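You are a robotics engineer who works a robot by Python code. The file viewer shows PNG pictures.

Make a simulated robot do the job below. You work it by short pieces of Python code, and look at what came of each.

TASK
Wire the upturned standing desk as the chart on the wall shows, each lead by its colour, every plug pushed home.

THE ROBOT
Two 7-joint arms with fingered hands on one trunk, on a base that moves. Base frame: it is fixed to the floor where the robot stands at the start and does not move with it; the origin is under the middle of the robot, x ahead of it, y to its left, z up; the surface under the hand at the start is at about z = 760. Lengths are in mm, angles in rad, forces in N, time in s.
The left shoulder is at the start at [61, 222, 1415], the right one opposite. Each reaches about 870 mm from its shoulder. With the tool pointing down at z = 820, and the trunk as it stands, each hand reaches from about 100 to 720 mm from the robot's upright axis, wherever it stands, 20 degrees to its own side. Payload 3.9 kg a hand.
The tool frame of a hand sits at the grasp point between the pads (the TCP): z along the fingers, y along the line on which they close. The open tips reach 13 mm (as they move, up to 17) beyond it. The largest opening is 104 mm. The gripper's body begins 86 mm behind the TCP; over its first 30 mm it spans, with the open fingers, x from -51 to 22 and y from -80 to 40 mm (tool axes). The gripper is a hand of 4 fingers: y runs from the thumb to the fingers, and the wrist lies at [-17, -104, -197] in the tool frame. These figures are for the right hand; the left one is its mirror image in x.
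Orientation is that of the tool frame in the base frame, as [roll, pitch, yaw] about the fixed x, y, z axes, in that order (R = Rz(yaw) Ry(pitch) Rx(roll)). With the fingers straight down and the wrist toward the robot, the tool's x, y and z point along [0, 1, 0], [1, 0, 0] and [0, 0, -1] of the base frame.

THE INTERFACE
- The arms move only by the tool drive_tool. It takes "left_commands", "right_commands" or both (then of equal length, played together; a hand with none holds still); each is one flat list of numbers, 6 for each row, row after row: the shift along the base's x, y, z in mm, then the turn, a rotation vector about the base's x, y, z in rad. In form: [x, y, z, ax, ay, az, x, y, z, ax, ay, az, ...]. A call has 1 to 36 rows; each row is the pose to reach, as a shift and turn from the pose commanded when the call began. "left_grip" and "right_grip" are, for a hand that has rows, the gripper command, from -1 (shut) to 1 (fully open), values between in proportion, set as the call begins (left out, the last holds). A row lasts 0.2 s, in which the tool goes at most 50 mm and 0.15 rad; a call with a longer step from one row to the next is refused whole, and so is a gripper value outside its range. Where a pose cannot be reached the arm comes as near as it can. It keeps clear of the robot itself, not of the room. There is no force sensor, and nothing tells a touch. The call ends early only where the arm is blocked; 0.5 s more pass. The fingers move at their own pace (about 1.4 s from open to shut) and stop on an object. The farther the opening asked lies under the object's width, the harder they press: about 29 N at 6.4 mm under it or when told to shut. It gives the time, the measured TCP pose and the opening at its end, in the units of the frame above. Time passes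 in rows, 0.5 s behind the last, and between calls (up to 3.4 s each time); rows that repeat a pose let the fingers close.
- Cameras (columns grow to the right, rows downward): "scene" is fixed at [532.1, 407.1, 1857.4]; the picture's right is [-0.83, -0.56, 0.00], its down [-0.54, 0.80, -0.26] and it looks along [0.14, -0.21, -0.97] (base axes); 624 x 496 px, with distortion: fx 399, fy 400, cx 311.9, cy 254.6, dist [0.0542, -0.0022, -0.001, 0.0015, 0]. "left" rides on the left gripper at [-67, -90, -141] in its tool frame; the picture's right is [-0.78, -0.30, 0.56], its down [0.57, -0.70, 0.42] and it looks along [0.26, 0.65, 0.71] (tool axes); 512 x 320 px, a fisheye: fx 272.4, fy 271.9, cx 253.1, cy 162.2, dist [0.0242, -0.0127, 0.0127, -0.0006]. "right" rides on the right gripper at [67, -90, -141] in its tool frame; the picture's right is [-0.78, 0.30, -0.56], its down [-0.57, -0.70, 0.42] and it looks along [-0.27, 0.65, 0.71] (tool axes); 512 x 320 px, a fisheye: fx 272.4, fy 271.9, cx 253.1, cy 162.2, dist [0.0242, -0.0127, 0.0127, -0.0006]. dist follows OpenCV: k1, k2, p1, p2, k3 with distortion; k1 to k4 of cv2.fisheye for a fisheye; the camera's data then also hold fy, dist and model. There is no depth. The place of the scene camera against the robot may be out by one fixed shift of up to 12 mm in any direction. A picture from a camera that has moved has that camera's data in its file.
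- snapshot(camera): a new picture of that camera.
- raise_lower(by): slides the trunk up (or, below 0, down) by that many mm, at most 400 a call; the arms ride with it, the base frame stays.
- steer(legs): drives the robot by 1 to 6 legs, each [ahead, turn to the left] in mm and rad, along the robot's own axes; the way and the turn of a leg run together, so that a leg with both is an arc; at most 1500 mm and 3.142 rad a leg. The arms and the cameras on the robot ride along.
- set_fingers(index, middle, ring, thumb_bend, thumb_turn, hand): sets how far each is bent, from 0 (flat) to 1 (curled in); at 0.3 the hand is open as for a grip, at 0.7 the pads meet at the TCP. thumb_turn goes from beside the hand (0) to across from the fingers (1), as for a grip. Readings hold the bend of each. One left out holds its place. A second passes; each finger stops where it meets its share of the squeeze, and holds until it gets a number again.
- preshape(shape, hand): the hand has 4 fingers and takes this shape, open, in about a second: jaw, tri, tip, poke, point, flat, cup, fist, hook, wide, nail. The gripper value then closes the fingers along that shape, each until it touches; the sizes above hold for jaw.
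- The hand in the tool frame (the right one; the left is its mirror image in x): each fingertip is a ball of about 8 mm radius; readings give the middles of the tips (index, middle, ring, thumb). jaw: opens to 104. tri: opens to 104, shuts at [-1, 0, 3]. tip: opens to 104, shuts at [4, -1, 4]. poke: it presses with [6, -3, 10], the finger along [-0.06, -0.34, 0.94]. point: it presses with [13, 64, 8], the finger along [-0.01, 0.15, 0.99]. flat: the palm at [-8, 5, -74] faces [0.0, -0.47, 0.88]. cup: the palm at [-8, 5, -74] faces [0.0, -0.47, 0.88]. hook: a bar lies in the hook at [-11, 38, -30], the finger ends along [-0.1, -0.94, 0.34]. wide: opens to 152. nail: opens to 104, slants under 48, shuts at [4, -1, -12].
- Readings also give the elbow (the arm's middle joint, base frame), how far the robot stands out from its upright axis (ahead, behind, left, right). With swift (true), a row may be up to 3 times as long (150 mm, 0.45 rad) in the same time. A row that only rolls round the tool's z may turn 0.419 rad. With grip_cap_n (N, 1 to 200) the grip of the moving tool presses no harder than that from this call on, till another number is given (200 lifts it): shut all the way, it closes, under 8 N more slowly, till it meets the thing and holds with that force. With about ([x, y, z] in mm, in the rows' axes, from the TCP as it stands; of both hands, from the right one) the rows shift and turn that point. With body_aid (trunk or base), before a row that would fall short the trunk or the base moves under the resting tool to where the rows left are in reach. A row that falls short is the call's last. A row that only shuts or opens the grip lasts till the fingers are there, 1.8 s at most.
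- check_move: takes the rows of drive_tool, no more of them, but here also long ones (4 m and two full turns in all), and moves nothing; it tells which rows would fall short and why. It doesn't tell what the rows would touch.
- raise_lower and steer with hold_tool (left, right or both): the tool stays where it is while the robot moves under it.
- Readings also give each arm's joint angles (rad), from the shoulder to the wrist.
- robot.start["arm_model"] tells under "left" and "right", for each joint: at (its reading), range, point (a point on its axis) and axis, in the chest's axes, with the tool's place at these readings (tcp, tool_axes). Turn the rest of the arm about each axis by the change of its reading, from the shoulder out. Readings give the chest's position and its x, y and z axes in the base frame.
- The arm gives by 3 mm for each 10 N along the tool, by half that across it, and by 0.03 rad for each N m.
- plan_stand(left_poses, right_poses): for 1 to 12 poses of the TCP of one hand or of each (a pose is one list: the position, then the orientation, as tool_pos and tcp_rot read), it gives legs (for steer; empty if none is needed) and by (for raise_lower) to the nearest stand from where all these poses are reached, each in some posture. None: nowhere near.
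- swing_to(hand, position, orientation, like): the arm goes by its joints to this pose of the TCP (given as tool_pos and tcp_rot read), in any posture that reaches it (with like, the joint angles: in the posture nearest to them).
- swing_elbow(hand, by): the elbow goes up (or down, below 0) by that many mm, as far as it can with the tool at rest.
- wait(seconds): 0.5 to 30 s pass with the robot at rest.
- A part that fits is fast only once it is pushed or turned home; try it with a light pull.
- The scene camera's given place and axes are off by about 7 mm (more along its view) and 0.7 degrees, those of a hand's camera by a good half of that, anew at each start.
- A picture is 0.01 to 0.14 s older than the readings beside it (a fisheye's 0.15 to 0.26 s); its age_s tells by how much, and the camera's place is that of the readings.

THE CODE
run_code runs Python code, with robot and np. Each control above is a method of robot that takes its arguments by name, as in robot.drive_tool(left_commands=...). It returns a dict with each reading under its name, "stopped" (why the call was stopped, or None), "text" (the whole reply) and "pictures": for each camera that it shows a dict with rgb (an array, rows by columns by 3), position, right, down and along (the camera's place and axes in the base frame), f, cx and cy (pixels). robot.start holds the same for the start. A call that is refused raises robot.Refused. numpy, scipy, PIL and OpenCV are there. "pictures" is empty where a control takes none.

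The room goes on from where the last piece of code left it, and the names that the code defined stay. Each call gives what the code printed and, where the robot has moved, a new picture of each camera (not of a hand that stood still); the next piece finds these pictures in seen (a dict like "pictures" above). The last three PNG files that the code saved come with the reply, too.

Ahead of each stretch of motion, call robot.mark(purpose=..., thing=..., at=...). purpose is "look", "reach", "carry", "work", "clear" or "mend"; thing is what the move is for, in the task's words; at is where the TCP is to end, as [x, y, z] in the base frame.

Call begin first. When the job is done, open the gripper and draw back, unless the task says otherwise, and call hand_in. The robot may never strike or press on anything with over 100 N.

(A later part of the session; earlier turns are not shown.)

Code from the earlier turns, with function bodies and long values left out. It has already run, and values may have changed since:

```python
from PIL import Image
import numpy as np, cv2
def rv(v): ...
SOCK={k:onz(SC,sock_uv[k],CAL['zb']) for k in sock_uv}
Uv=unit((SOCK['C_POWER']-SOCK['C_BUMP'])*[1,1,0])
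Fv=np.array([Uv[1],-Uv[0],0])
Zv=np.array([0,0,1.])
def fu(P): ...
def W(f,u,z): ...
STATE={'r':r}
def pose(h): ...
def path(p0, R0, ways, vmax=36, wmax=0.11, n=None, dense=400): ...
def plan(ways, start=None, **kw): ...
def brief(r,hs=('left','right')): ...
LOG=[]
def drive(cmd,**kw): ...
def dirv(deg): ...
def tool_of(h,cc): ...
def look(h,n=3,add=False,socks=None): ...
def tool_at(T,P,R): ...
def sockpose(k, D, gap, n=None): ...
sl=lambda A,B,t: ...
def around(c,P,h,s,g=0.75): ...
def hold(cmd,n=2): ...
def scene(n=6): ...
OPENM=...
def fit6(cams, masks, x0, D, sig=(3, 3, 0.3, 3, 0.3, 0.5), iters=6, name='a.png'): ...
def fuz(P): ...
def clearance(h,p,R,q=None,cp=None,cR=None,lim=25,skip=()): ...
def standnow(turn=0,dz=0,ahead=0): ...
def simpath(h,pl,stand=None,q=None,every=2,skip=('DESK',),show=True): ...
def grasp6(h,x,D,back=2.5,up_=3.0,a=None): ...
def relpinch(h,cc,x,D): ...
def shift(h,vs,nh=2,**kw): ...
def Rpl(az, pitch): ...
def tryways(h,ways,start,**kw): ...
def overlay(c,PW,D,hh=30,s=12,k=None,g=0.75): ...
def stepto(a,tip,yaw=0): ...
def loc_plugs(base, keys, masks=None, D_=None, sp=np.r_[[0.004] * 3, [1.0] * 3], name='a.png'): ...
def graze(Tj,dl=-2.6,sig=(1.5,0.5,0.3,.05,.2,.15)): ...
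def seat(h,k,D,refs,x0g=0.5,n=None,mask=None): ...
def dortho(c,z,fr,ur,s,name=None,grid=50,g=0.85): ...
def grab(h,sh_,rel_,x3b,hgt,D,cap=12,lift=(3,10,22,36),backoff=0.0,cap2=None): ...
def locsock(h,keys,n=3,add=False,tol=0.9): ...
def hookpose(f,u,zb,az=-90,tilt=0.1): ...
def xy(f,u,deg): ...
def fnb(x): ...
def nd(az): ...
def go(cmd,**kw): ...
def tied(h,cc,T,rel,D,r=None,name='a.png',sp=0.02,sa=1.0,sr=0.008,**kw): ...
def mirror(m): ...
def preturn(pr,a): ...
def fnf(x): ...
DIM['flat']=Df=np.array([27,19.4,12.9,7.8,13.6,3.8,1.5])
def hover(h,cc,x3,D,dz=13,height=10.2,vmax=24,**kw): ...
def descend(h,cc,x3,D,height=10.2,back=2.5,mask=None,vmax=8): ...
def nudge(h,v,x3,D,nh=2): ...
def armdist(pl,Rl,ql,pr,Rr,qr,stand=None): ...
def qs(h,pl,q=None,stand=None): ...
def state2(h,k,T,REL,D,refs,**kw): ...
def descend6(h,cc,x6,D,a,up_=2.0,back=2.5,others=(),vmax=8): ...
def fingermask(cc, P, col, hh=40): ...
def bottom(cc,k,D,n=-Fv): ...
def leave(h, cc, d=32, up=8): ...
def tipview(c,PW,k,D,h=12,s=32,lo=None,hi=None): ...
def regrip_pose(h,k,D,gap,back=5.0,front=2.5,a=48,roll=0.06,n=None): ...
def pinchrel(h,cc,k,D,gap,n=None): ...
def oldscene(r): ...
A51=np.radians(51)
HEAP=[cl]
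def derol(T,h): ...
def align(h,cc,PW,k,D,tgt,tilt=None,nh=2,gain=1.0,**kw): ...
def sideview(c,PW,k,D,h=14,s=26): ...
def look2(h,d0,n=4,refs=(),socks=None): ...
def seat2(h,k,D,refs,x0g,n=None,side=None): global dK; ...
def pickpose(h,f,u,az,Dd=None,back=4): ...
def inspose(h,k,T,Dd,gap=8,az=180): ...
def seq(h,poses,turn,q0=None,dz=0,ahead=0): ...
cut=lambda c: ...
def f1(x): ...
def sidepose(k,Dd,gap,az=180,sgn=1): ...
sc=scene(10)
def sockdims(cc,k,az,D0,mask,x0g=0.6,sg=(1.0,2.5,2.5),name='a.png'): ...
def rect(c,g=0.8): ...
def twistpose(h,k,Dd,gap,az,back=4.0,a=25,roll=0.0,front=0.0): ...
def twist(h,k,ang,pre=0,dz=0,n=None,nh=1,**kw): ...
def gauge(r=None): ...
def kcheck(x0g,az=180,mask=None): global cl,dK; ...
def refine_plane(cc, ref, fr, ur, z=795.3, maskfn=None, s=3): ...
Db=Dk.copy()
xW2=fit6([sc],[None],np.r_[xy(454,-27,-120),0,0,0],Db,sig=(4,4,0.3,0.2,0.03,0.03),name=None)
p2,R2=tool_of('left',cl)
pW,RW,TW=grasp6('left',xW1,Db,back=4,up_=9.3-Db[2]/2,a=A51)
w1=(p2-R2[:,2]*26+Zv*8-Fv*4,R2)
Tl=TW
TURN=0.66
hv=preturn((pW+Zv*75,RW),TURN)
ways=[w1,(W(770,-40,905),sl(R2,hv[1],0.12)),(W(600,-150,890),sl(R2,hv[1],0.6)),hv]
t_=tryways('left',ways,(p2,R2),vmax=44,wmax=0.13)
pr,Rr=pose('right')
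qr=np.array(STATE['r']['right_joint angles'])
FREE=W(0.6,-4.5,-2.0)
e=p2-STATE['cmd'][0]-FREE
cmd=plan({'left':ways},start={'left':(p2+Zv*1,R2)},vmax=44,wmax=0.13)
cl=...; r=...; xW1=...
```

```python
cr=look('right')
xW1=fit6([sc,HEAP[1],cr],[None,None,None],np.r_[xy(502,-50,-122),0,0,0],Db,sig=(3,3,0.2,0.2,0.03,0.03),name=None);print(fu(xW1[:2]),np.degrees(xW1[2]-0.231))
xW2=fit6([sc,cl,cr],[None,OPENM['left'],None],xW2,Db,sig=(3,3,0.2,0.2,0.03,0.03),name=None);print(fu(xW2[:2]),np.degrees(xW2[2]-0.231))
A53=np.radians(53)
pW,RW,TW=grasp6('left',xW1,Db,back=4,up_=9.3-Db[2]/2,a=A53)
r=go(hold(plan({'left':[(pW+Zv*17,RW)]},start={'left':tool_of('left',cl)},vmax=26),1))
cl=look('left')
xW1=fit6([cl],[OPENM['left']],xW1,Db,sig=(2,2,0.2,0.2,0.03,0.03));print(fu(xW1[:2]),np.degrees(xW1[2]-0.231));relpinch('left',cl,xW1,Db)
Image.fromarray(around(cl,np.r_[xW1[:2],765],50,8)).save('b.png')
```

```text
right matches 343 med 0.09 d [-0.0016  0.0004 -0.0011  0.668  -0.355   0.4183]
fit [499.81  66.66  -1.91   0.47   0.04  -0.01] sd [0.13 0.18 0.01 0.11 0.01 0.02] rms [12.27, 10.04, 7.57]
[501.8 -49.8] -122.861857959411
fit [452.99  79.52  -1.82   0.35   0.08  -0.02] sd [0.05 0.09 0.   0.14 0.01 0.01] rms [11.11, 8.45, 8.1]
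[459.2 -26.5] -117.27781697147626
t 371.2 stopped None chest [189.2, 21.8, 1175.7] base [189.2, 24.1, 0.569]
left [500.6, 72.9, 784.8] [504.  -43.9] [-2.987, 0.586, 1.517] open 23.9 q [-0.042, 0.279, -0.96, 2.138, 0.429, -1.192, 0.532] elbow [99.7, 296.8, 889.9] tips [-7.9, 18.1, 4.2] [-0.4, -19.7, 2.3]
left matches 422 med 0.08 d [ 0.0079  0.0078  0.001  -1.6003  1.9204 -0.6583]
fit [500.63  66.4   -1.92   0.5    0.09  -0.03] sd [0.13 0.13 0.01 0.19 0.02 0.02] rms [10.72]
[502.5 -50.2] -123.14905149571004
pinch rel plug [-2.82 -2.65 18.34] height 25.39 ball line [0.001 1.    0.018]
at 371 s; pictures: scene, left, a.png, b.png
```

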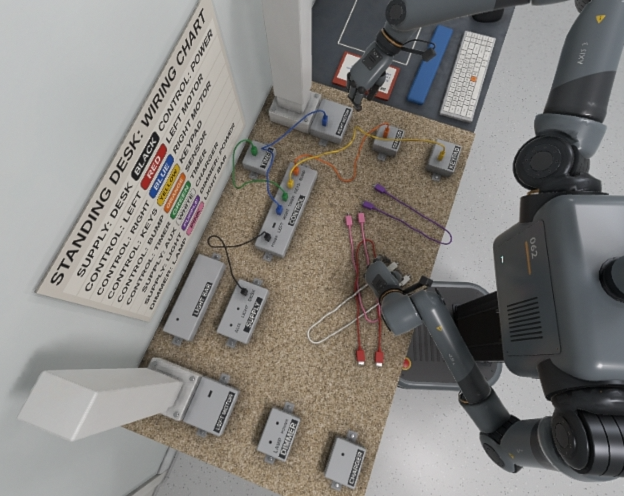

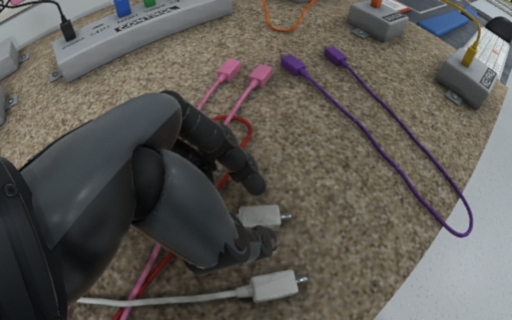

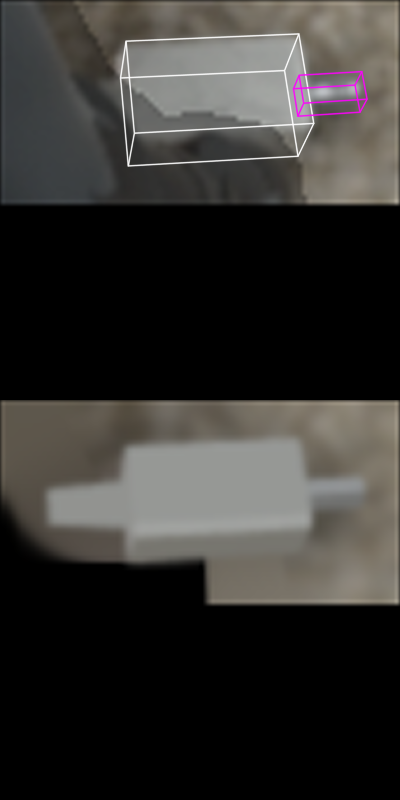

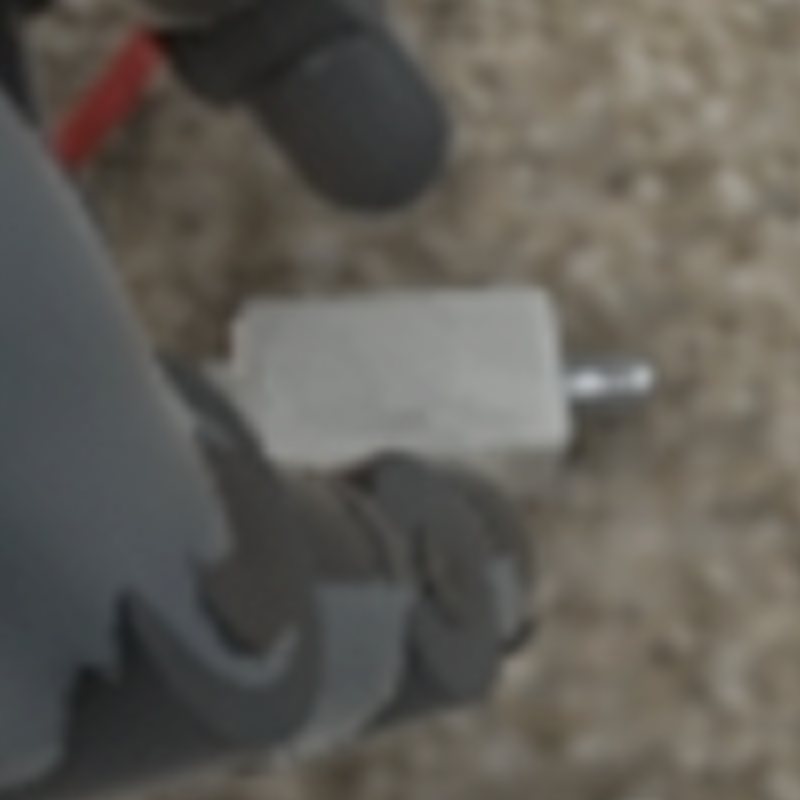

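```python
xk=xW1.copy();xk[3]=0.3;xk[4]=0.03;xk[5]=0
cl,xW1,TW,sh_,rel_=descend6('left',cl,xk,Db,A51,up_=2.7,back=4.5,others=('right',))
print(sh_,rel_)
```

```text
t 372.5 stopped None chest [188.9, 21.8, 1175.8] base [189.2, 24.1, 0.569]
left [505.7, 76.4, 770.8] [509.7 -41.7] [-2.988, 0.626, 1.516] open 23.9 q [-0.038, 0.281, -0.937, 2.087, 0.492, -1.141, 0.496] elbow [103.4, 298.0, 891.3] tips [-7.9, 18.1, 4.2] [-0.5, -20.5, 2.8]
left matches 410 med 0.08 d [-0.0001  0.0005 -0.0017 -0.4939  0.4024  0.3531]
right matches 339 med 0.09 d [-0.0006  0.0001 -0.0014  0.1759  0.6341 -0.3414]
fit [500.6   66.5   -1.92   0.92   0.11  -0.04] sd [0.07 0.08 0.01 0.12 0.01 0.02] rms [9.5, 9.58]
pinch rel plug [-5.95  1.61  3.8 ] height 11.61 ball line [-0.003  1.     0.03 ]
[-1.64291699  0.58696649  0.00891741] [-5.95463252  1.61316954  3.80310432]
at 373 s; pictures: scene, left, a.png, b.png
```

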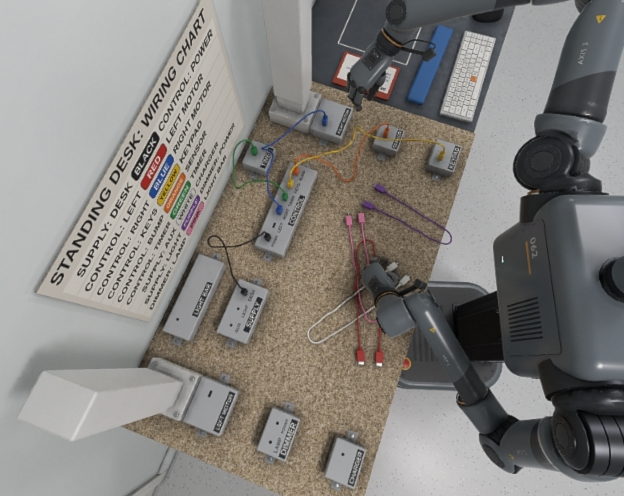

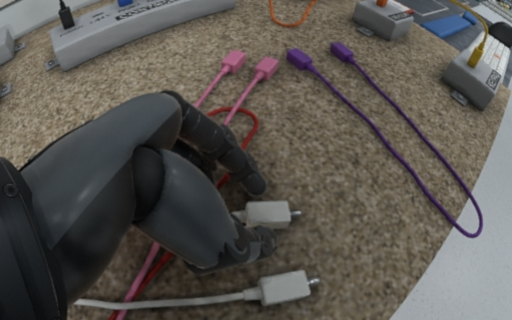

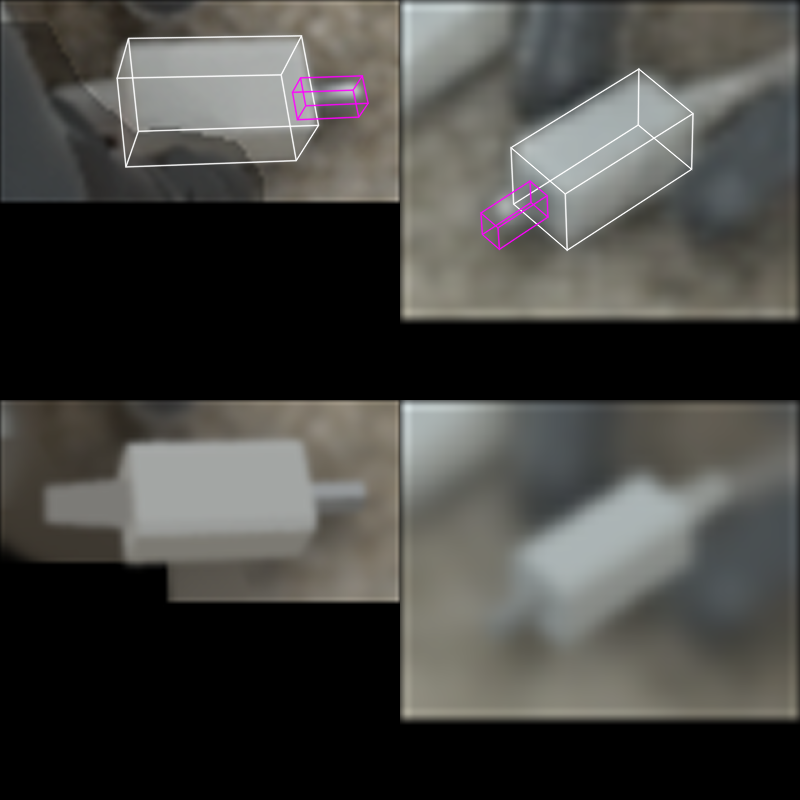

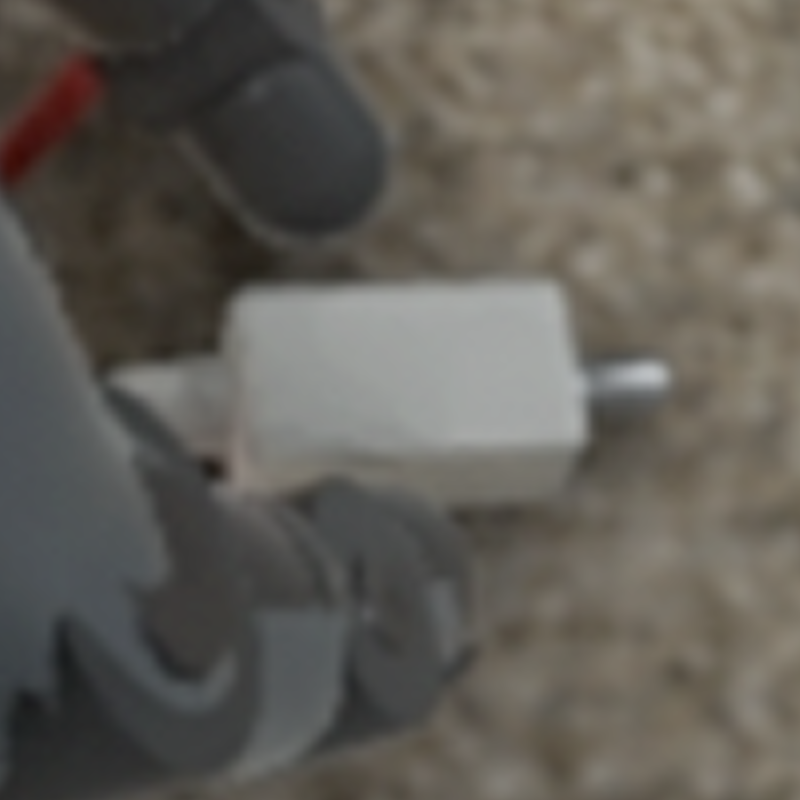

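```python
robot.mark(purpose='carry',thing='white plug to CHARGER',at=[float(v) for v in SOCK['CHARGER']+Zv*20])
def take(h,sh_,x6,down,fwd,cap=15,backoff=8,lift=(3,10,22,36)):
    ax=dirv(np.degrees(x6[2]));s_=sh_+ax*fwd-Zv*down
    if np.linalg.norm(s_)>1.5: drive({h+'_commands':[float(v) for v in np.r_[s_,0,0,0]]});s_=np.zeros(3)
    rows=[np.r_[s_,0,0,0]]*3+[np.r_[s_+Zv*z-ax*backoff*min(1,z/25),0,0,0] for z in lift];rows+=[rows[-1]]
    return drive({h+'_commands':[float(v) for q in rows for v in q]},**{h+'_grip':-1,'grip_cap_n':cap})
r=take('left',sh_,xW1,1.7,1.2)
def refit_held(h,T,rel,Dd,n=3,extra=(),sp=0.1):
    cc=look(h,5)
    for i in range(n): T,PW=tied(h,cc,T,rel,Dd,sp=sp,sa=1.5,sr=0.02,extra=extra)
    print(np.round(fuz(PW[1].T),3),'tool-plug angle',round(np.degrees(np.arccos(T[1][2,0])),1))
    Image.fromarray(overlay(cc,PW,Dd)).save('b.png');return cc,T,PW
RELW=np.array([4.2,0.5,-2.2])
cr=look('right')
cl,TW,PW=refit_held('left',TW,RELW,Db,extra=[(cr,None)])
```

```text
t 373.0 stopped None chest [189.0, 21.9, 1175.8] base [189.2, 24.1, 0.569]
left [504.3, 76.5, 770.0] [508.4 -41.2] [-2.991, 0.624, 1.517] open 24.0 q [-0.042, 0.283, -0.937, 2.093, 0.49, -1.138, 0.494] elbow [100.9, 299.1, 893.1] tips [-7.7, 19.4, 3.7] [0.1, -20.3, 2.6]
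t 375.1 stopped None chest [189.2, 21.8, 1175.7] base [189.2, 24.1, 0.569]
left [506.4, 82.5, 803.7] [511.8 -35.9] [-2.989, 0.623, 1.518] open 8.3 q [-0.016, 0.284, -0.913, 2.169, 0.506, -1.227, 0.536] elbow [108.4, 304.2, 893.1] tips [-7.7, 9.8, 4.1] [0.2, -15.6, 3.2]
right matches 341 med 0.09 d [-0.0007  0.0001 -0.0013  0.1997  0.6851 -0.4146]
left matches 444 med 0.09 d [-0.0018  0.0018 -0.0017 -1.1596  0.7932  0.0156]
in hand change [ 0.394 -0.397 -0.087 -0.009  0.087  0.042] sd [0.116 0.106 0.17  0.017 0.014 0.009] rms [10.9, 14.3]
rel [ 4.78 -0.07 -1.88]
in hand change [ 0.73  -0.45   0.043 -0.011  0.015  0.013] sd [0.132 0.104 0.17  0.016 0.015 0.008] rms [10.7, 14.0]
rel [ 4.96  0.01 -2.08]
in hand change [ 0.832 -0.383 -0.047 -0.005 -0.015 -0.001] sd [0.131 0.107 0.169 0.017 0.016 0.009] rms [10.5, 14.2]
rel [ 5.    0.13 -2.32]
[[-0.487 -0.851 -0.196]
 [ 0.863 -0.504  0.045]
 [-0.137 -0.147  0.979]] tool-plug angle 41.9
at 375 s; pictures: scene, left, a.png, b.png
```

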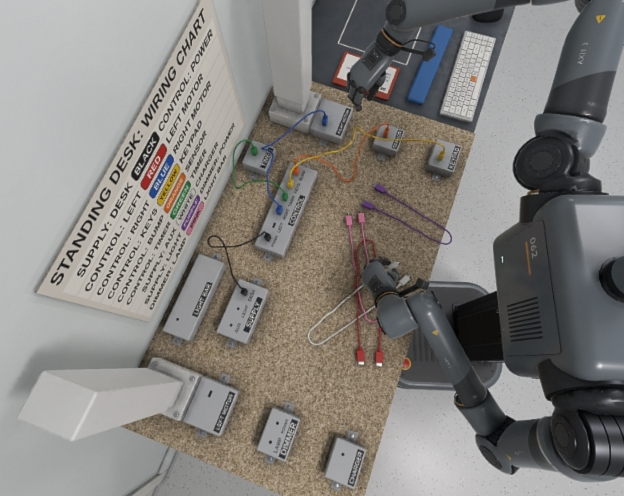

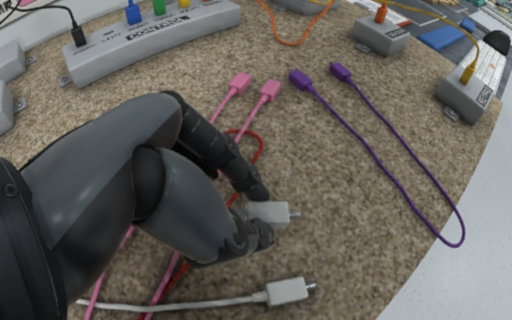

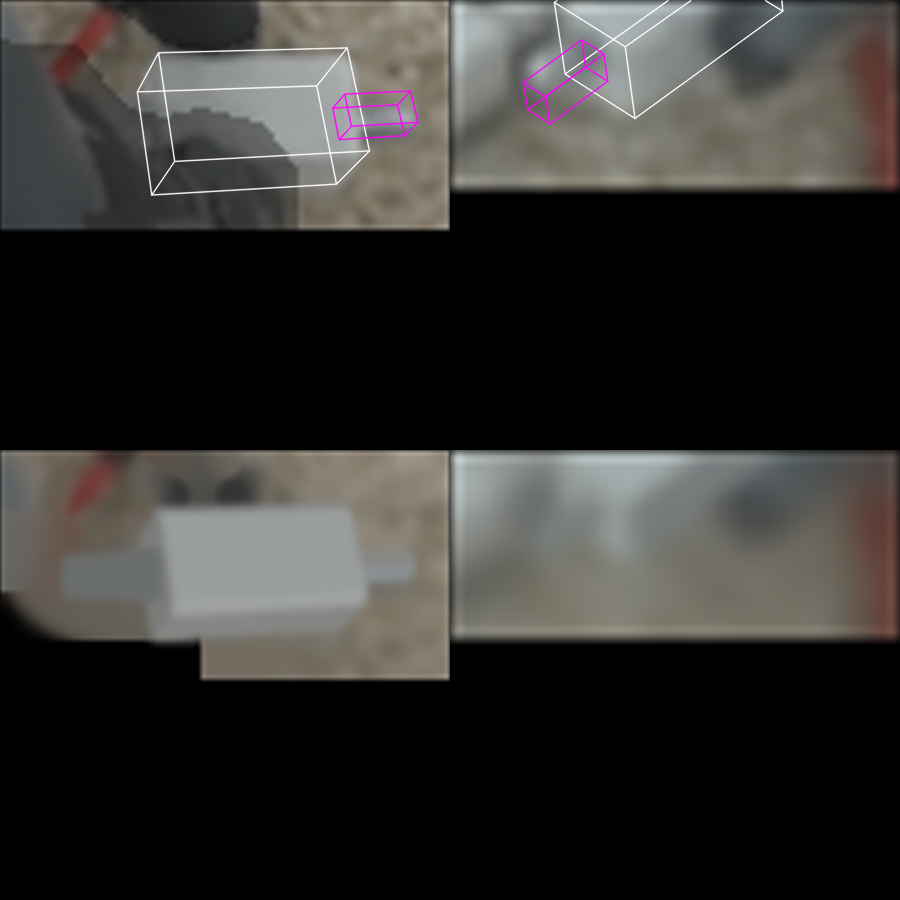

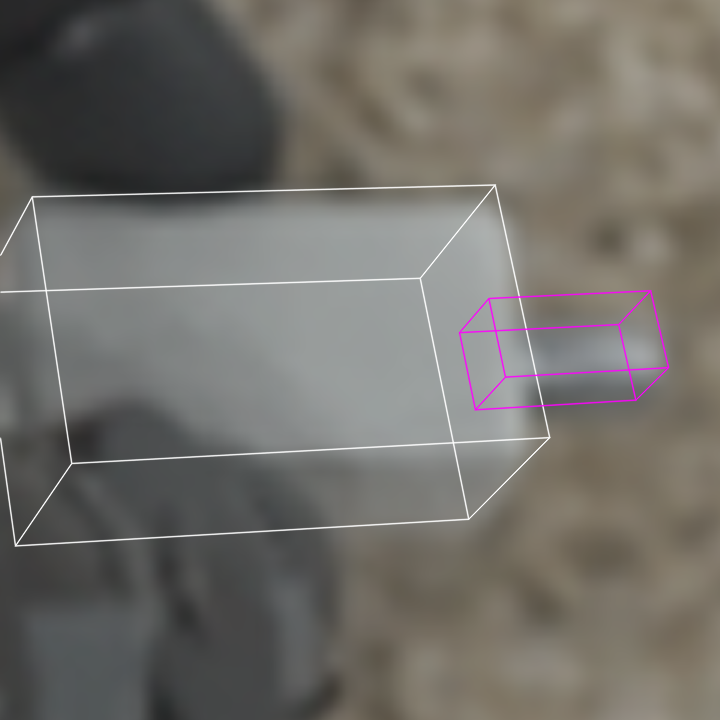

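```python
TW=(TW[0],TW[1]@rv([0,-0.12,-0.06]))
cl,TW,PW=refit_held('left',TW,RELW,Db)
sc=scene(8)
xRF=fit6([sc],[None],np.r_[xy(507,206,113),0,0,0],Df,sig=(4,4,0.3,0.3,0.03,0.03),name=None);print(fu(xRF[:2]),np.degrees(xRF[2]-0.231))
xRF=fit6([sc,HEAP[1]],[None,None],xRF,Df,sig=(4,4,0.3,0.5,0.05,0.05),name='a.png');print(fu(xRF[:2]),np.degrees(xRF[2]-0.231))
```

```text
left matches 446 med 0.09 d [-0.0018  0.0018 -0.0017 -1.1473  0.7973  0.0209]
in hand change [ 0.283 -0.374 -0.047 -0.004  0.118  0.055] sd [0.116 0.115 0.185 0.017 0.015 0.009] rms [11.0]
rel [ 4.72 -0.12 -1.7 ]
in hand change [ 0.761 -0.392 -0.017 -0.003 -0.005  0.003] sd [0.136 0.114 0.184 0.017 0.018 0.01 ] rms [10.7]
rel [ 4.95  0.1  -2.24]
in hand change [ 0.742 -0.405 -0.004 -0.     0.005  0.004] sd [0.138 0.113 0.185 0.017 0.019 0.01 ] rms [10.6]
rel [ 4.95  0.07 -2.18]
[[-0.486 -0.852 -0.195]
 [ 0.863 -0.503  0.049]
 [-0.139 -0.144  0.98 ]] tool-plug angle 42.0
fit [445.24 316.6    2.23   0.03  -0.01  -0.01] sd [0.18 0.19 0.01 0.3  0.03 0.03] rms [11.39]
[506. 206.] 114.37159757798635
fit [445.04 316.57   2.24  -0.26   0.03   0.07] sd [0.18 0.06 0.01 0.15 0.01 0.01] rms [11.24, 9.38]
[505.8 206. ] 115.34638418757909
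at 375 s; pictures: b.png, a.png
```

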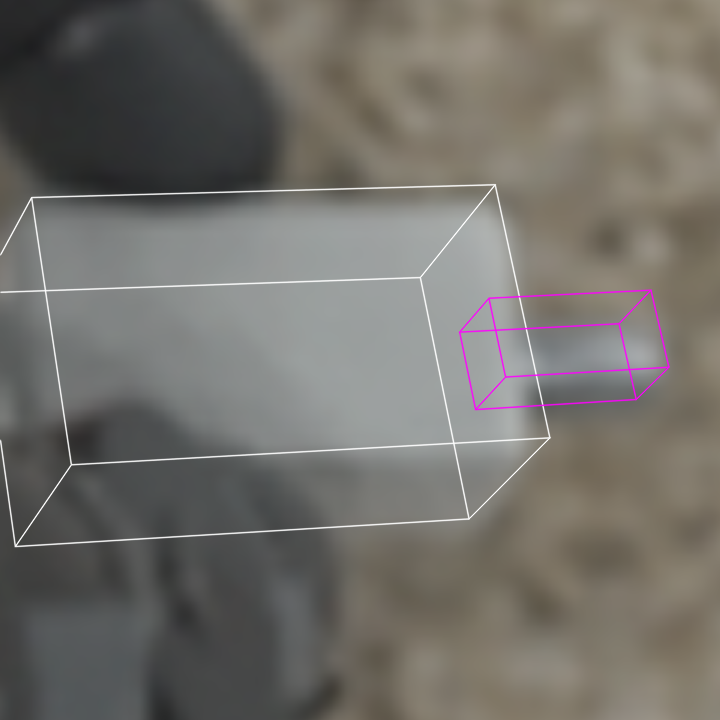

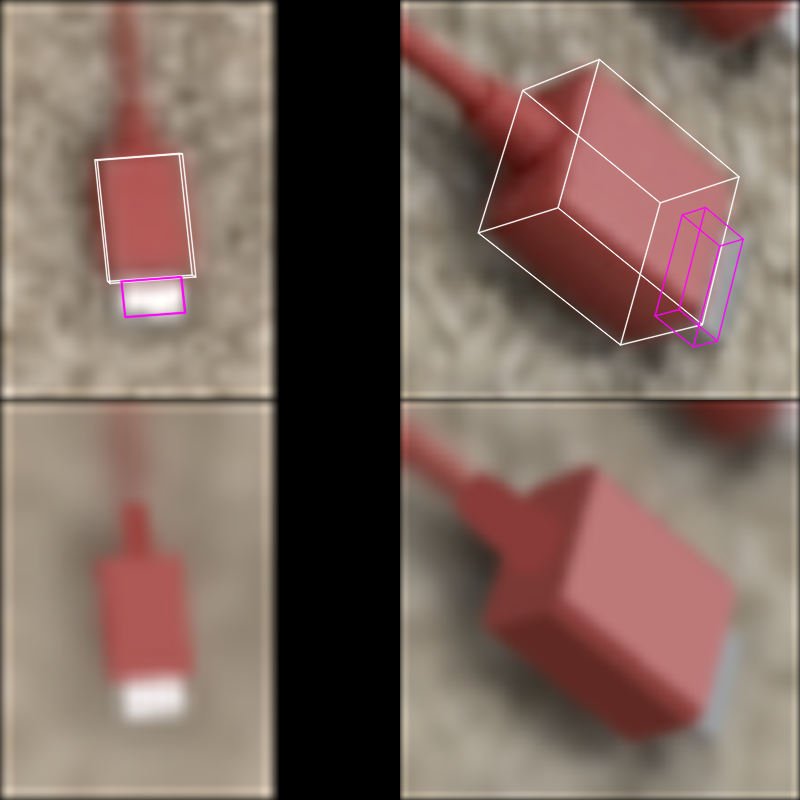

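```python
stL=tool_of('left',cl);stR=tool_of('right',cr)
pC,RC=tool_at(TW,*sockpose('CHARGER',Db,9))
wL=[(W(585,-25,875),sl(stL[1],RC,0.15)),(W(725,65,905),sl(stL[1],RC,0.45)),(W(745,230,905),sl(stL[1],RC,0.75)),(W(640,375,885),sl(stL[1],RC,0.92))]
xk=xRF.copy();xk[3:]=0
pF,RF_,TF=grasp6('right',xk,Df,back=4,up_=9.6-Df[2]/2,a=A51)
wR=[(W(610,-230,925),sl(stR[1],RF_,0.35)),(W(510,50,880),sl(stR[1],RF_,0.85)),(pF+Zv*50-Uv*20,RF_),(pF+Zv*18,RF_)]
cmd=hold(plan({'left':wL,'right':wR},start={'left':stL,'right':stR},vmax=38,wmax=0.12),1);n=len(cmd['left_commands'])//6-1;print(n,robot.check_move(**cmd)['text'][:400])
def both(stL,wL,stR,wR,n,vmax=38,wmax=0.12):
    a=path(*stL,wL,n=n,vmax=vmax,wmax=wmax);b=path(*stR,wR,n=n,vmax=vmax,wmax=wmax);qa=qs('left',a);qb=qs('right',b)
    for i in list(range(0,n,3))+[n-1]: print(i,np.round(fuz(a[i][0])),np.round(qa[i],2),np.round(fuz(b[i][0])),np.round(qb[i],2),armdist(*a[i],qa[i],*b[i],qb[i]),clearance('left',*a[i],qa[i],*standnow(),skip=('DESK',)),clearance('right',*b[i],qb[i],*standnow(),skip=('DESK',)))
both(stL,wL,stR,wR,n)
```

```text
20 right hand would fall short: row 7, 8, 9, 10, 11, 12, 13, 14, 15, 16, 17, 18, 19, 20, 21 (row 7: joint 4, 5 at its end (1 is at the shoulder); short by 27.0 mm and 0.035 rad; the last pose is in reach with the trunk moved by 100.0 mm; with body_aid the robot looks for a place from which the rows are in reach)
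left fingertips at the last pose, as now bent (base frame): [[539.0, 500.0, 879.0], [512.
0 [521. -36. 816.] [ 0.04  0.29 -0.92  2.18  0.52 -1.24  0.56] [ 716. -382.  937.] [ 0.93  2.23 -1.42  1.93  2.69 -0.74 -1.26] (319, 'cam', 'upper') {} {}
3 [594. -22. 878.] [ 0.34  0.26 -0.85  2.12  0.61 -1.32  0.48] [ 650. -297.  931.] [ 0.99  2.39 -1.48  2.32  2.57 -0.54 -0.91] (217, 'idx3', 'idx3') {} {}
6 [686.  19. 900.] [ 0.59  0.3  -0.78  1.92  0.77 -1.23  0.22] [ 595. -201.  922.] [ 0.81  2.47 -1.31  2.48  2.49 -0.26 -0.53] (173, 'idx3', 'idx3') {} {}
9 [733. 103. 905.] [ 0.65  0.47 -0.72  1.86  0.91 -1.11 -0.15] [ 550. -100.  909.] [ 0.47  2.54 -0.77  2.48  2.83  0.03 -0.42] (200, 'idx3', 'idx3') {} {}
12 [744. 205. 905.] [ 0.6   0.68 -0.63  1.88  1.1  -0.99 -0.58] [517.   4. 891.] [0.04 2.54 0.03 2.48 2.83 0.48 0.11] (214, 'palmI', 'idx3') {} {}
15 [717. 300. 899.] [ 0.45  0.88 -0.48  1.92  1.35 -0.91 -1.01] [508. 110. 859.] [ 1.65  2.54 -1.21  2.48  2.79 -0.22  0.47] (192, 'palmI', 'idx3') {} {}
18 [650. 367. 887.] [ 0.17  1.05 -0.26  2.01  1.59 -0.87 -1.36] [509. 191. 799.] [-1.12  2.54  1.31  2.48  2.83  1.33 -0.4 ] (159, 'idx3', 'idx3') {} {}
19 [640. 375. 885.] [ 0.13  1.06 -0.22  2.02  1.62 -0.87 -1.42] [509. 198. 787.] [-1.12  2.54  1.33  2.48  2.83  1.42 -0.37] (161, 'idx3', 'idx3') {} {}
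at 375 s; pictures: scene
```

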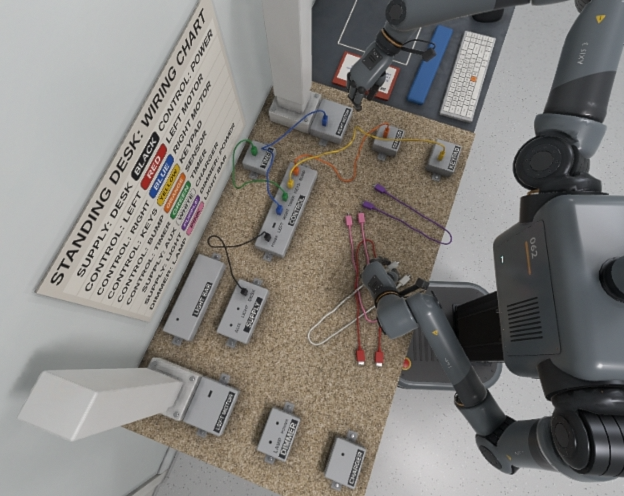

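```python
opts={
'a':[(W(770,-220,950),sl(stR[1],RF_,0.3)),(W(720,0,930),sl(stR[1],RF_,0.65)),(W(580,150,870),sl(stR[1],RF_,0.95)),(pF+Zv*50-Uv*10+Fv*8,RF_),(pF+Zv*18,RF_)],
'b':[(W(740,-220,940),sl(stR[1],RF_,0.6)),(W(690,0,900),sl(stR[1],RF_,1)),(W(580,150,860),RF_),(pF+Zv*50-Uv*10+Fv*8,RF_),(pF+Zv*18,RF_)],
'c':[(W(720,-200,930),sl(stR[1],RF_,0.1)),(W(660,0,890),sl(stR[1],RF_,0.3)),(W(570,160,850),sl(stR[1],RF_,0.7)),(pF+Zv*50-Uv*10+Fv*8,RF_),(pF+Zv*18,RF_)],
'd':[(W(700,-200,920),sl(stR[1],RF_,0.7)),(W(620,0,860),RF_),(pF+Zv*50-Uv*20+Fv*15,RF_),(pF+Zv*18,RF_)]}
for k,w in opts.items():
    print(k,tryways('right',w,stR,vmax=40,wmax=0.12));pl=path(*stR,w,vmax=40,wmax=0.12);q_=qs('right',pl);print([np.round(q,1).tolist() for q in q_[::4]],np.round(q_[-1],2))
print(np.round(fuz(stR[1].T),2),np.round(fuz(RF_.T),2))
```

```text
a (22, 'right hand would fall short: row 18, 19, 20, 21, 22 (row 18: the arm would meet the other arm; short by 28.0 mm and 0.017 rad; the last pose is in reach with the trunk moved by 100.0 mm; with body_aid the robot looks for a place f')
[[0.9, 2.2, -1.4, 1.9, 2.7, -0.8, -1.2], [0.9, 2.0, -1.2, 2.1, 2.3, -0.6, -0.4], [0.9, 1.8, -1.2, 2.3, 1.5, -0.5, 0.7], [0.7, 1.4, -1.1, 2.4, 0.7, -0.7, 1.6], [0.5, 0.9, -1.2, 2.3, 0.2, -1.0, 1.9], [0.3, 0.6, -1.3, 2.1, -0.2, -1.0, 2.0]] [ 0.34  0.6  -1.34  2.09 -0.19 -1.02  2.01]
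b (22, 'right hand would fall short: row 18, 19, 20, 21, 22 (row 18: the arm would meet the other arm; short by 18.0 mm and 0.0 rad; the last pose is in reach with the trunk moved by 100.0 mm; with body_aid the robot looks for a place fro')
[[0.9, 2.2, -1.4, 1.9, 2.7, -0.8, -1.2], [0.9, 2.1, -1.3, 2.1, 2.5, -0.6, -0.5], [0.8, 1.9, -1.2, 2.3, 1.5, -0.3, 0.9], [0.5, 1.4, -1.1, 2.4, 0.5, -0.6, 1.9], [0.5, 0.9, -1.2, 2.3, 0.1, -1.0, 2.0], [0.3, 0.6, -1.3, 2.1, -0.2, -1.0, 2.0]] [ 0.34  0.6  -1.34  2.09 -0.19 -1.02  2.01]
c (22, 'right hand would fall short: row 17, 18, 19, 20, 21, 22 (row 17: the arm would meet the other arm; short by 11.0 mm and 0.035 rad; the last pose is in reach with the trunk moved by 100.0 mm; with body_aid the robot looks for a pla')
[[0.9, 2.2, -1.4, 1.9, 2.7, -0.7, -1.2], [0.9, 2.1, -1.2, 2.3, 2.2, -0.5, -0.5], [0.6, 1.8, -1.1, 2.5, 1.1, -0.4, 0.7], [0.6, 1.3, -1.1, 2.4, 0.5, -0.8, 1.3], [0.4, 0.7, -1.2, 2.3, 0.1, -1.1, 1.6], [0.2, 0.5, -1.2, 2.1, -0.2, -1.0, 1.9]] [ 0.21  0.54 -1.24  2.08 -0.2  -1.02  1.86]
d (21, 'right hand would fall short: row 17, 18, 19, 20, 21 (row 17: the arm would meet the other arm; short by 17.0 mm and 0.0 rad; the last pose is in reach with the trunk moved by 100.0 mm; with body_aid the robot looks for a place fro')
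[[0.9, 2.2, -1.4, 1.9, 2.7, -0.8, -1.2], [1.0, 2.2, -1.4, 2.2, 2.5, -0.5, -0.5], [0.5, 2.0, -1.2, 2.4, 0.9, -0.1, 1.3], [0.5, 1.5, -1.3, 2.4, -0.0, -0.5, 2.3], [0.5, 0.9, -1.4, 2.3, -0.1, -1.0, 2.2]] [ 0.44  0.64 -1.43  2.09 -0.18 -1.02  2.12]
[[-0.84  0.54 -0.01]
 [ 0.54  0.84  0.02]
 [ 0.02  0.01 -1.  ]] [[-0.12  0.78  0.62]
 [ 0.96  0.24 -0.13]
 [-0.25  0.58 -0.78]]
at 375 s; pictures: scene
```

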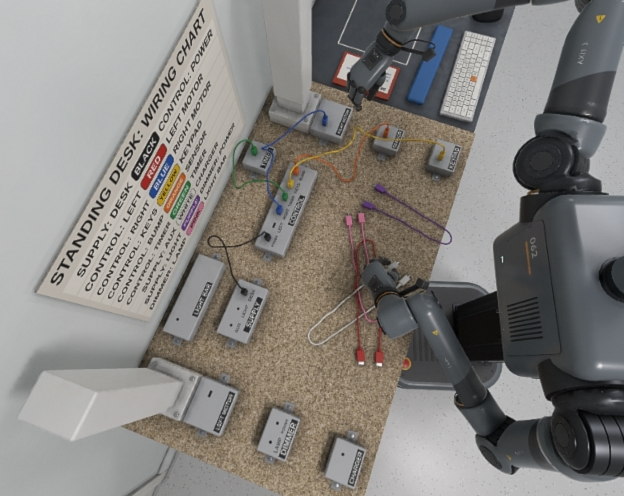

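```python
wR=[(W(730,-215,935),sl(stR[1],RF_,0.3)),(W(680,-10,905),sl(stR[1],RF_,0.65)),(W(565,140,860),sl(stR[1],RF_,0.95)),(pF+Zv*50-Uv*12+Fv*8,RF_),(pF+Zv*18,RF_)]
cmd=hold(plan({'left':wL,'right':wR},start={'left':stL,'right':stR},vmax=38,wmax=0.12),1);n=len(cmd['left_commands'])//6-1;print(n,robot.check_move(**cmd)['text'][:200])
both(stL,wL,stR,wR,n)
```

```text
21 every row is in reach
left fingertips at the last pose, as now bent (base frame): [[539.0, 500.0, 879.0], [512.0, 510.0, 938.0], [520.0, 519.0, 954.0], [532.0, 526.0, 881.0]]
right fingertips at the l
0 [520. -36. 815.] [ 0.04  0.29 -0.92  2.18  0.52 -1.24  0.56] [ 729. -378.  938.] [ 0.92  2.2  -1.39  1.9   2.67 -0.75 -1.23] (318, 'cam', 'upper') {} {}
3 [589. -24. 877.] [ 0.32  0.26 -0.86  2.13  0.61 -1.33  0.5 ] [ 733. -274.  936.] [ 0.92  2.14 -1.3   2.13  2.43 -0.56 -0.7 ] (226, 'idx3', 'idx2') {} {}
6 [677.  13. 898.] [ 0.57  0.3  -0.79  1.94  0.75 -1.24  0.26] [ 725. -166.  932.] [ 0.8   2.01 -1.15  2.33  1.91 -0.38  0.08] (121, 'idx3', 'idx2') {} {}
9 [730.  87. 905.] [ 0.66  0.44 -0.74  1.86  0.89 -1.12 -0.08] [700. -62. 916.] [ 0.67  1.78 -1.11  2.41  1.02 -0.4   1.07] (80, 'idx3', 'idx3') {} {}
12 [743. 184. 905.] [ 0.62  0.64 -0.65  1.88  1.06 -1.01 -0.48] [655.  34. 895.] [ 0.55  1.43 -1.07  2.43  0.55 -0.67  1.58] (94, 'idx3', 'idx3') {} {}
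15 [731. 278. 902.] [ 0.51  0.83 -0.53  1.89  1.28 -0.92 -0.91] [588. 115. 871.] [ 0.45  1.02 -1.14  2.4   0.21 -0.96  1.82] (132, 'idx3', 'idx3') {} {}
18 [669. 352. 890.] [ 0.25  1.01 -0.33  1.99  1.52 -0.87 -1.27] [520. 182. 823.] [ 0.34  0.66 -1.28  2.22 -0.11 -1.08  1.94] (150, 'idx3', 'idx3') {} {}
20 [640. 375. 885.] [ 0.13  1.06 -0.23  2.02  1.62 -0.87 -1.42] [509. 198. 787.] [ 0.28  0.57 -1.3   2.09 -0.19 -1.02  1.94] (161, 'idx3', 'idx3') {} {}
at 375 s; pictures: scene
```

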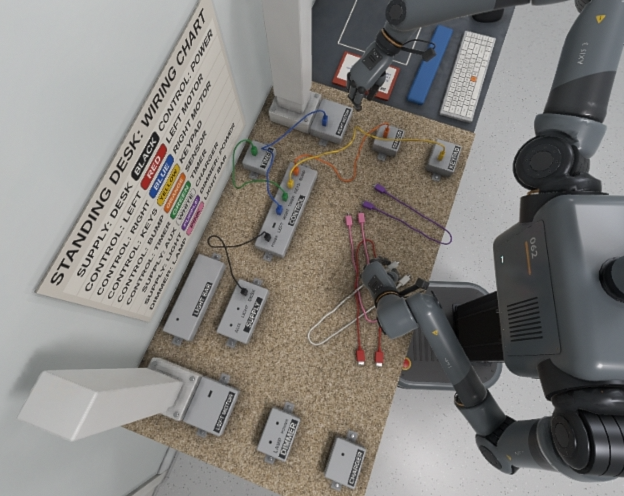

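```python
robot.mark(purpose='reach',thing='upper red plug, while the white lead is lifted off it',at=[float(v) for v in pF])
cmd=plan({'left':wL,'right':wR},start={'left':stL,'right':stR},vmax=38,wmax=0.12)
cmd={'left_commands':cmd['left_commands']+cmd['left_commands'][-6:]*4,'right_commands':[0.]*18+cmd['right_commands']+cmd['right_commands'][-6:]}
r=go(cmd,right_grip=-0.5)
cr=look('right')
xRF=fit6([cr],[OPENM['right']],xRF,Df,sig=(2,2,0.2,0.3,0.03,0.04));print(fu(xRF[:2]),np.degrees(xRF[2]-0.231));relpinch('right',cr,xRF,Df)
Image.fromarray(around(cr,np.r_[xRF[:2],765],50,8)).save('b.png')
```

```text
t 380.3 stopped None chest [189.3, 20.6, 1175.8] base [189.2, 24.1, 0.569]
left [537.1, 510.4, 883.1] [639.9 373.6] [2.958, -0.599, 0.62] open 9.2 q [0.106, 0.918, -0.147, 2.016, 1.52, -0.995, -1.408] elbow [56.2, 471.3, 999.3] tips [-7.7, 9.8, 4.1] [0.2, -15.6, 3.2]
right [448.0, 308.5, 786.0] [506.8 197.5] [-2.983, -0.667, 1.953] open 27.1 q [0.216, 0.541, -1.253, 2.082, -0.202, -1.018, 1.873] elbow [493.6, -190.0, 921.9] tips [8.8, 20.0, 3.8] [0.0, -22.1, 2.4]
right matches 372 med 0.09 d [-0.0009  0.0002 -0.001  -0.7792 -3.4225 -2.6408]
fit [445.6  317.02   2.22  -0.23  -0.04   0.05] sd [0.08 0.14 0.01 0.25 0.01 0.03] rms [5.25]
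[506.4 206.3] 114.16760741511247
pinch rel plug [-0.94  2.61 24.93] height 31.18 ball line [ 0.022 -0.999  0.049]
at 380 s; pictures: scene, right, left, a.png, b.png
```

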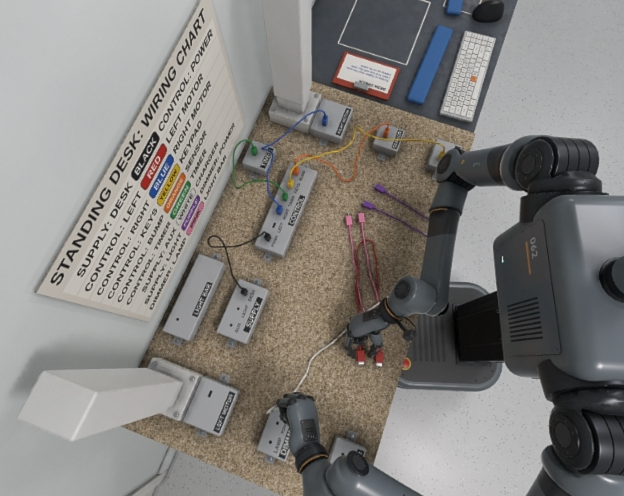

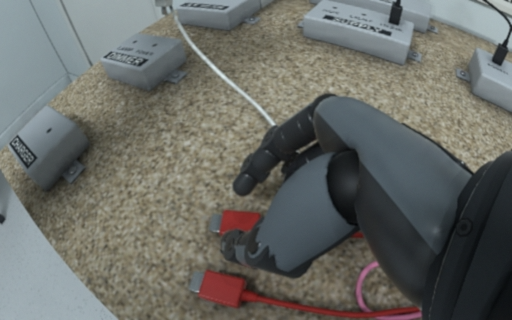

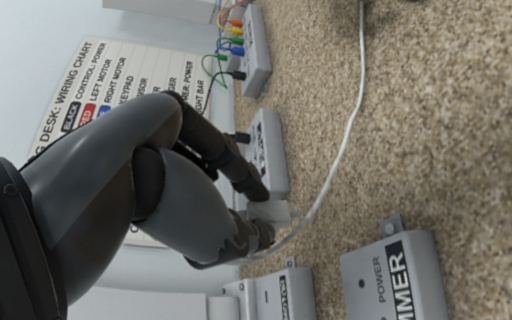

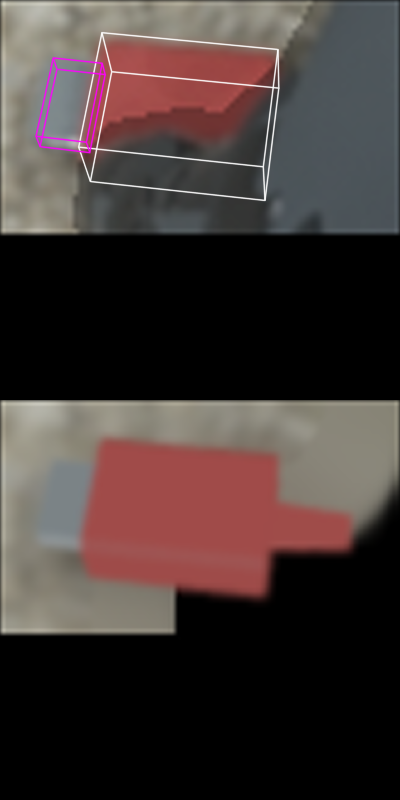

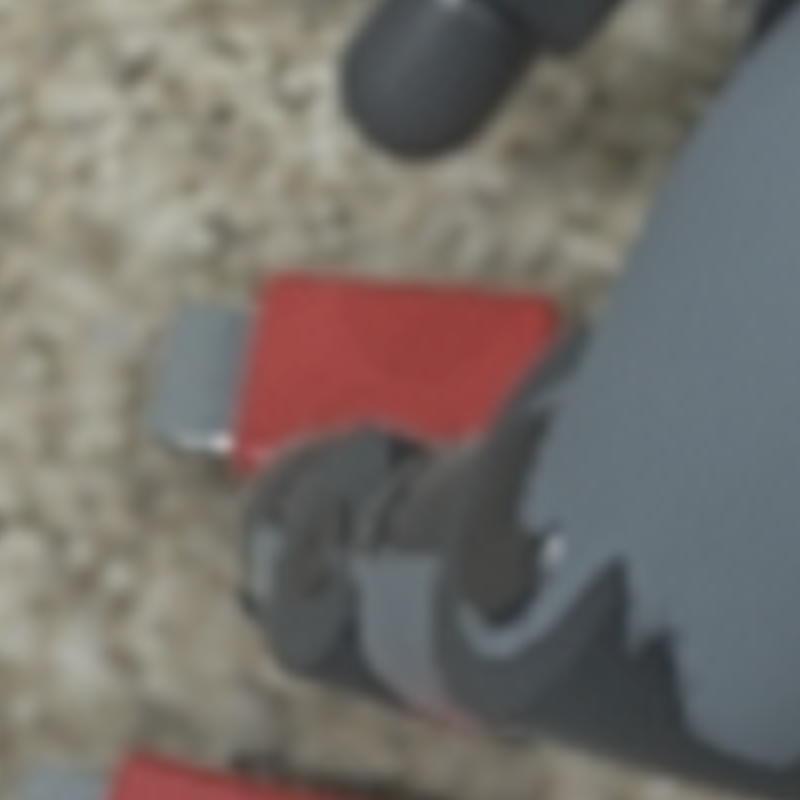

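```python
xk=xRF.copy();xk[3:]=0
cr,xRF,TF,sh_,rel_=descend6('right',cr,xk,Df,A51,up_=9.4-Df[2]/2,back=4,others=())
print(sh_,rel_)
```

```text
t 382.1 stopped None chest [187.9, 21.3, 1175.2] base [189.2, 24.1, 0.569]
right [453.6, 308.9, 769.6] [512.4 196.6] [-2.986, -0.674, 1.931] open 23.8 q [0.202, 0.536, -1.258, 2.028, -0.246, -0.97, 1.915] elbow [493.2, -195.4, 921.5] tips [8.2, 19.5, 3.8] [0.7, -22.9, 2.9]
right matches 347 med 0.09 d [-0.0021 -0.0009 -0.0006 -1.5242 -0.1857  0.7327]
fit [445.9  317.24   2.2   -0.66   0.03  -0.01] sd [0.05 0.12 0.01 0.19 0.01 0.01] rms [4.71]
pinch rel plug [-4.37 -1.82  4.48] height 10.42 ball line [ 0.026 -1.    -0.006]
[-1.3343352  -1.01993238 -0.00927559] [-4.37097658 -1.8191327   4.48164732]
at 382 s; pictures: scene, right, a.png, b.png
```

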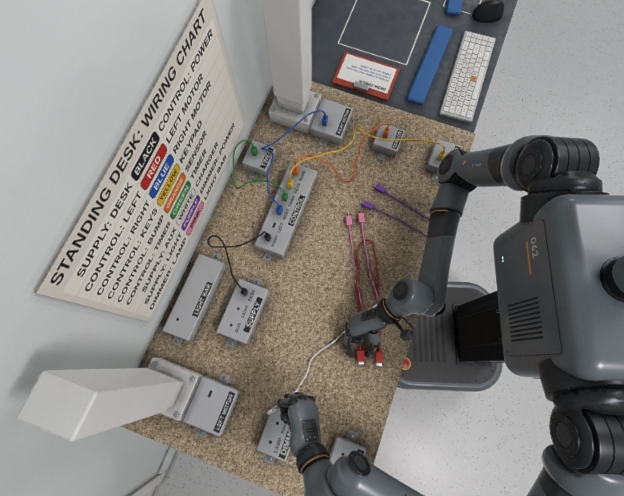

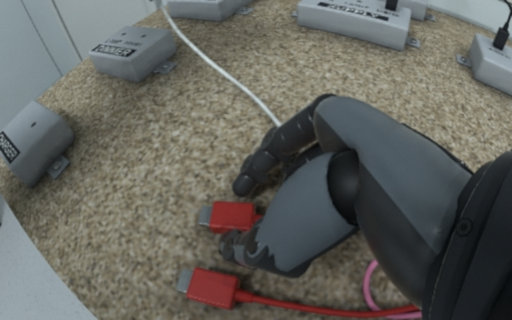

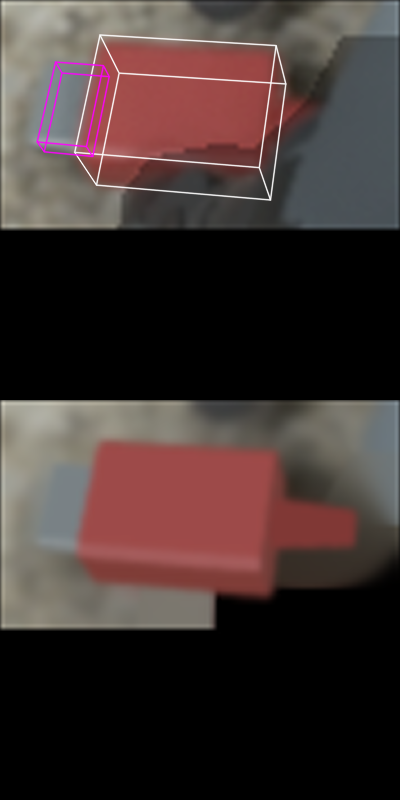

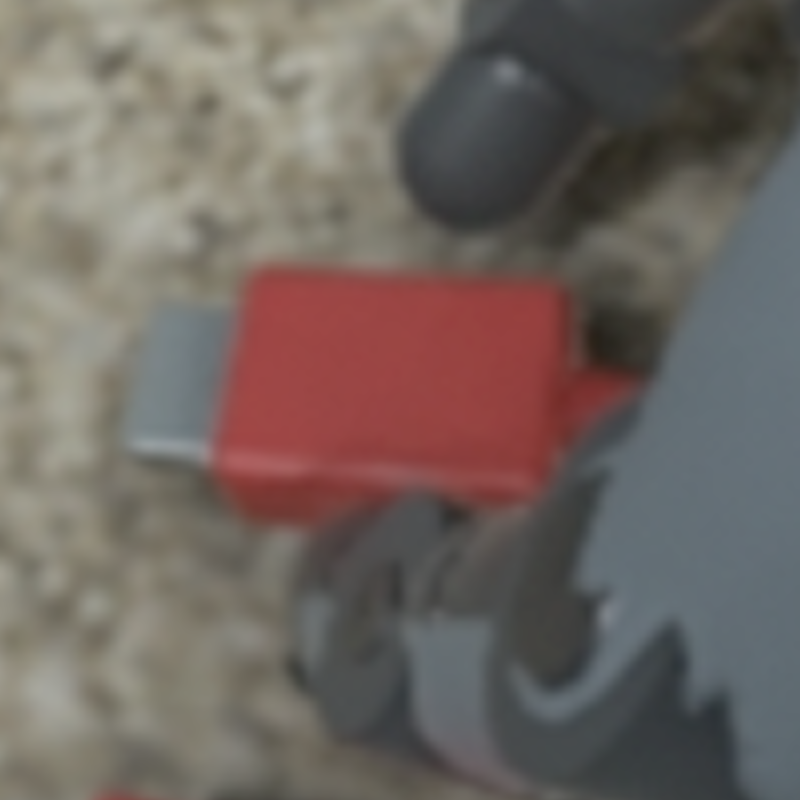

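```python
robot.mark(purpose='carry',thing='red plug off the heap, on its way to CONTROL: LEFT',at=[float(v) for v in W(420,-240,810)])
r=take('right',sh_*0.85,xRF,1.2,0.0,cap=15)
RELF=np.array([4.0,-0.5,-3.2])
cr,TF,PWF=refit_held('right',TF,RELF,Df)
```

```text
t 382.8 stopped None chest [187.8, 20.9, 1175.2] base [189.2, 24.1, 0.569]
right [452.3, 309.4, 770.2] [511.2 197.4] [-2.986, -0.673, 1.93] open 25.5 q [0.199, 0.534, -1.258, 2.028, -0.25, -0.972, 1.915] elbow [490.7, -190.6, 920.2] tips [8.4, 20.0, 4.0] [0.7, -20.9, 3.3]
t 384.8 stopped None chest [188.7, 21.1, 1175.8] base [189.2, 24.1, 0.569]
right [455.9, 302.2, 798.4] [513.1 189.5] [-2.982, -0.665, 1.929] open 12.2 q [0.206, 0.564, -1.236, 2.133, -0.199, -1.051, 1.873] elbow [497.3, -197.1, 924.7] tips [8.4, 14.8, 4.8] [-0.4, -16.8, 3.4]
right matches 387 med 0.09 d [-0.0023  0.0003 -0.0005 -1.1082  0.0071  0.7403]
in hand change [-1.561  0.054 -0.174 -0.003 -0.012  0.089] sd [0.066 0.092 0.153 0.013 0.008 0.005] rms [6.7]
rel [ 2.35 -0.65 -3.4 ]
in hand change [-1.341  0.076  0.032  0.007 -0.097  0.037] sd [0.077 0.102 0.16  0.014 0.012 0.007] rms [7.8]
rel [ 2.32 -0.54 -3.41]
in hand change [-1.819  0.141  0.096  0.01   0.01  -0.006] sd [0.051 0.1   0.168 0.014 0.009 0.005] rms [7.7]
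rel [ 2.21 -0.38 -3.08]
[[-0.492  0.868  0.061]
 [-0.87  -0.493 -0.004]
 [ 0.026 -0.055  0.998]] tool-plug angle 54.9
at 385 s; pictures: scene, right, a.png, b.png
```

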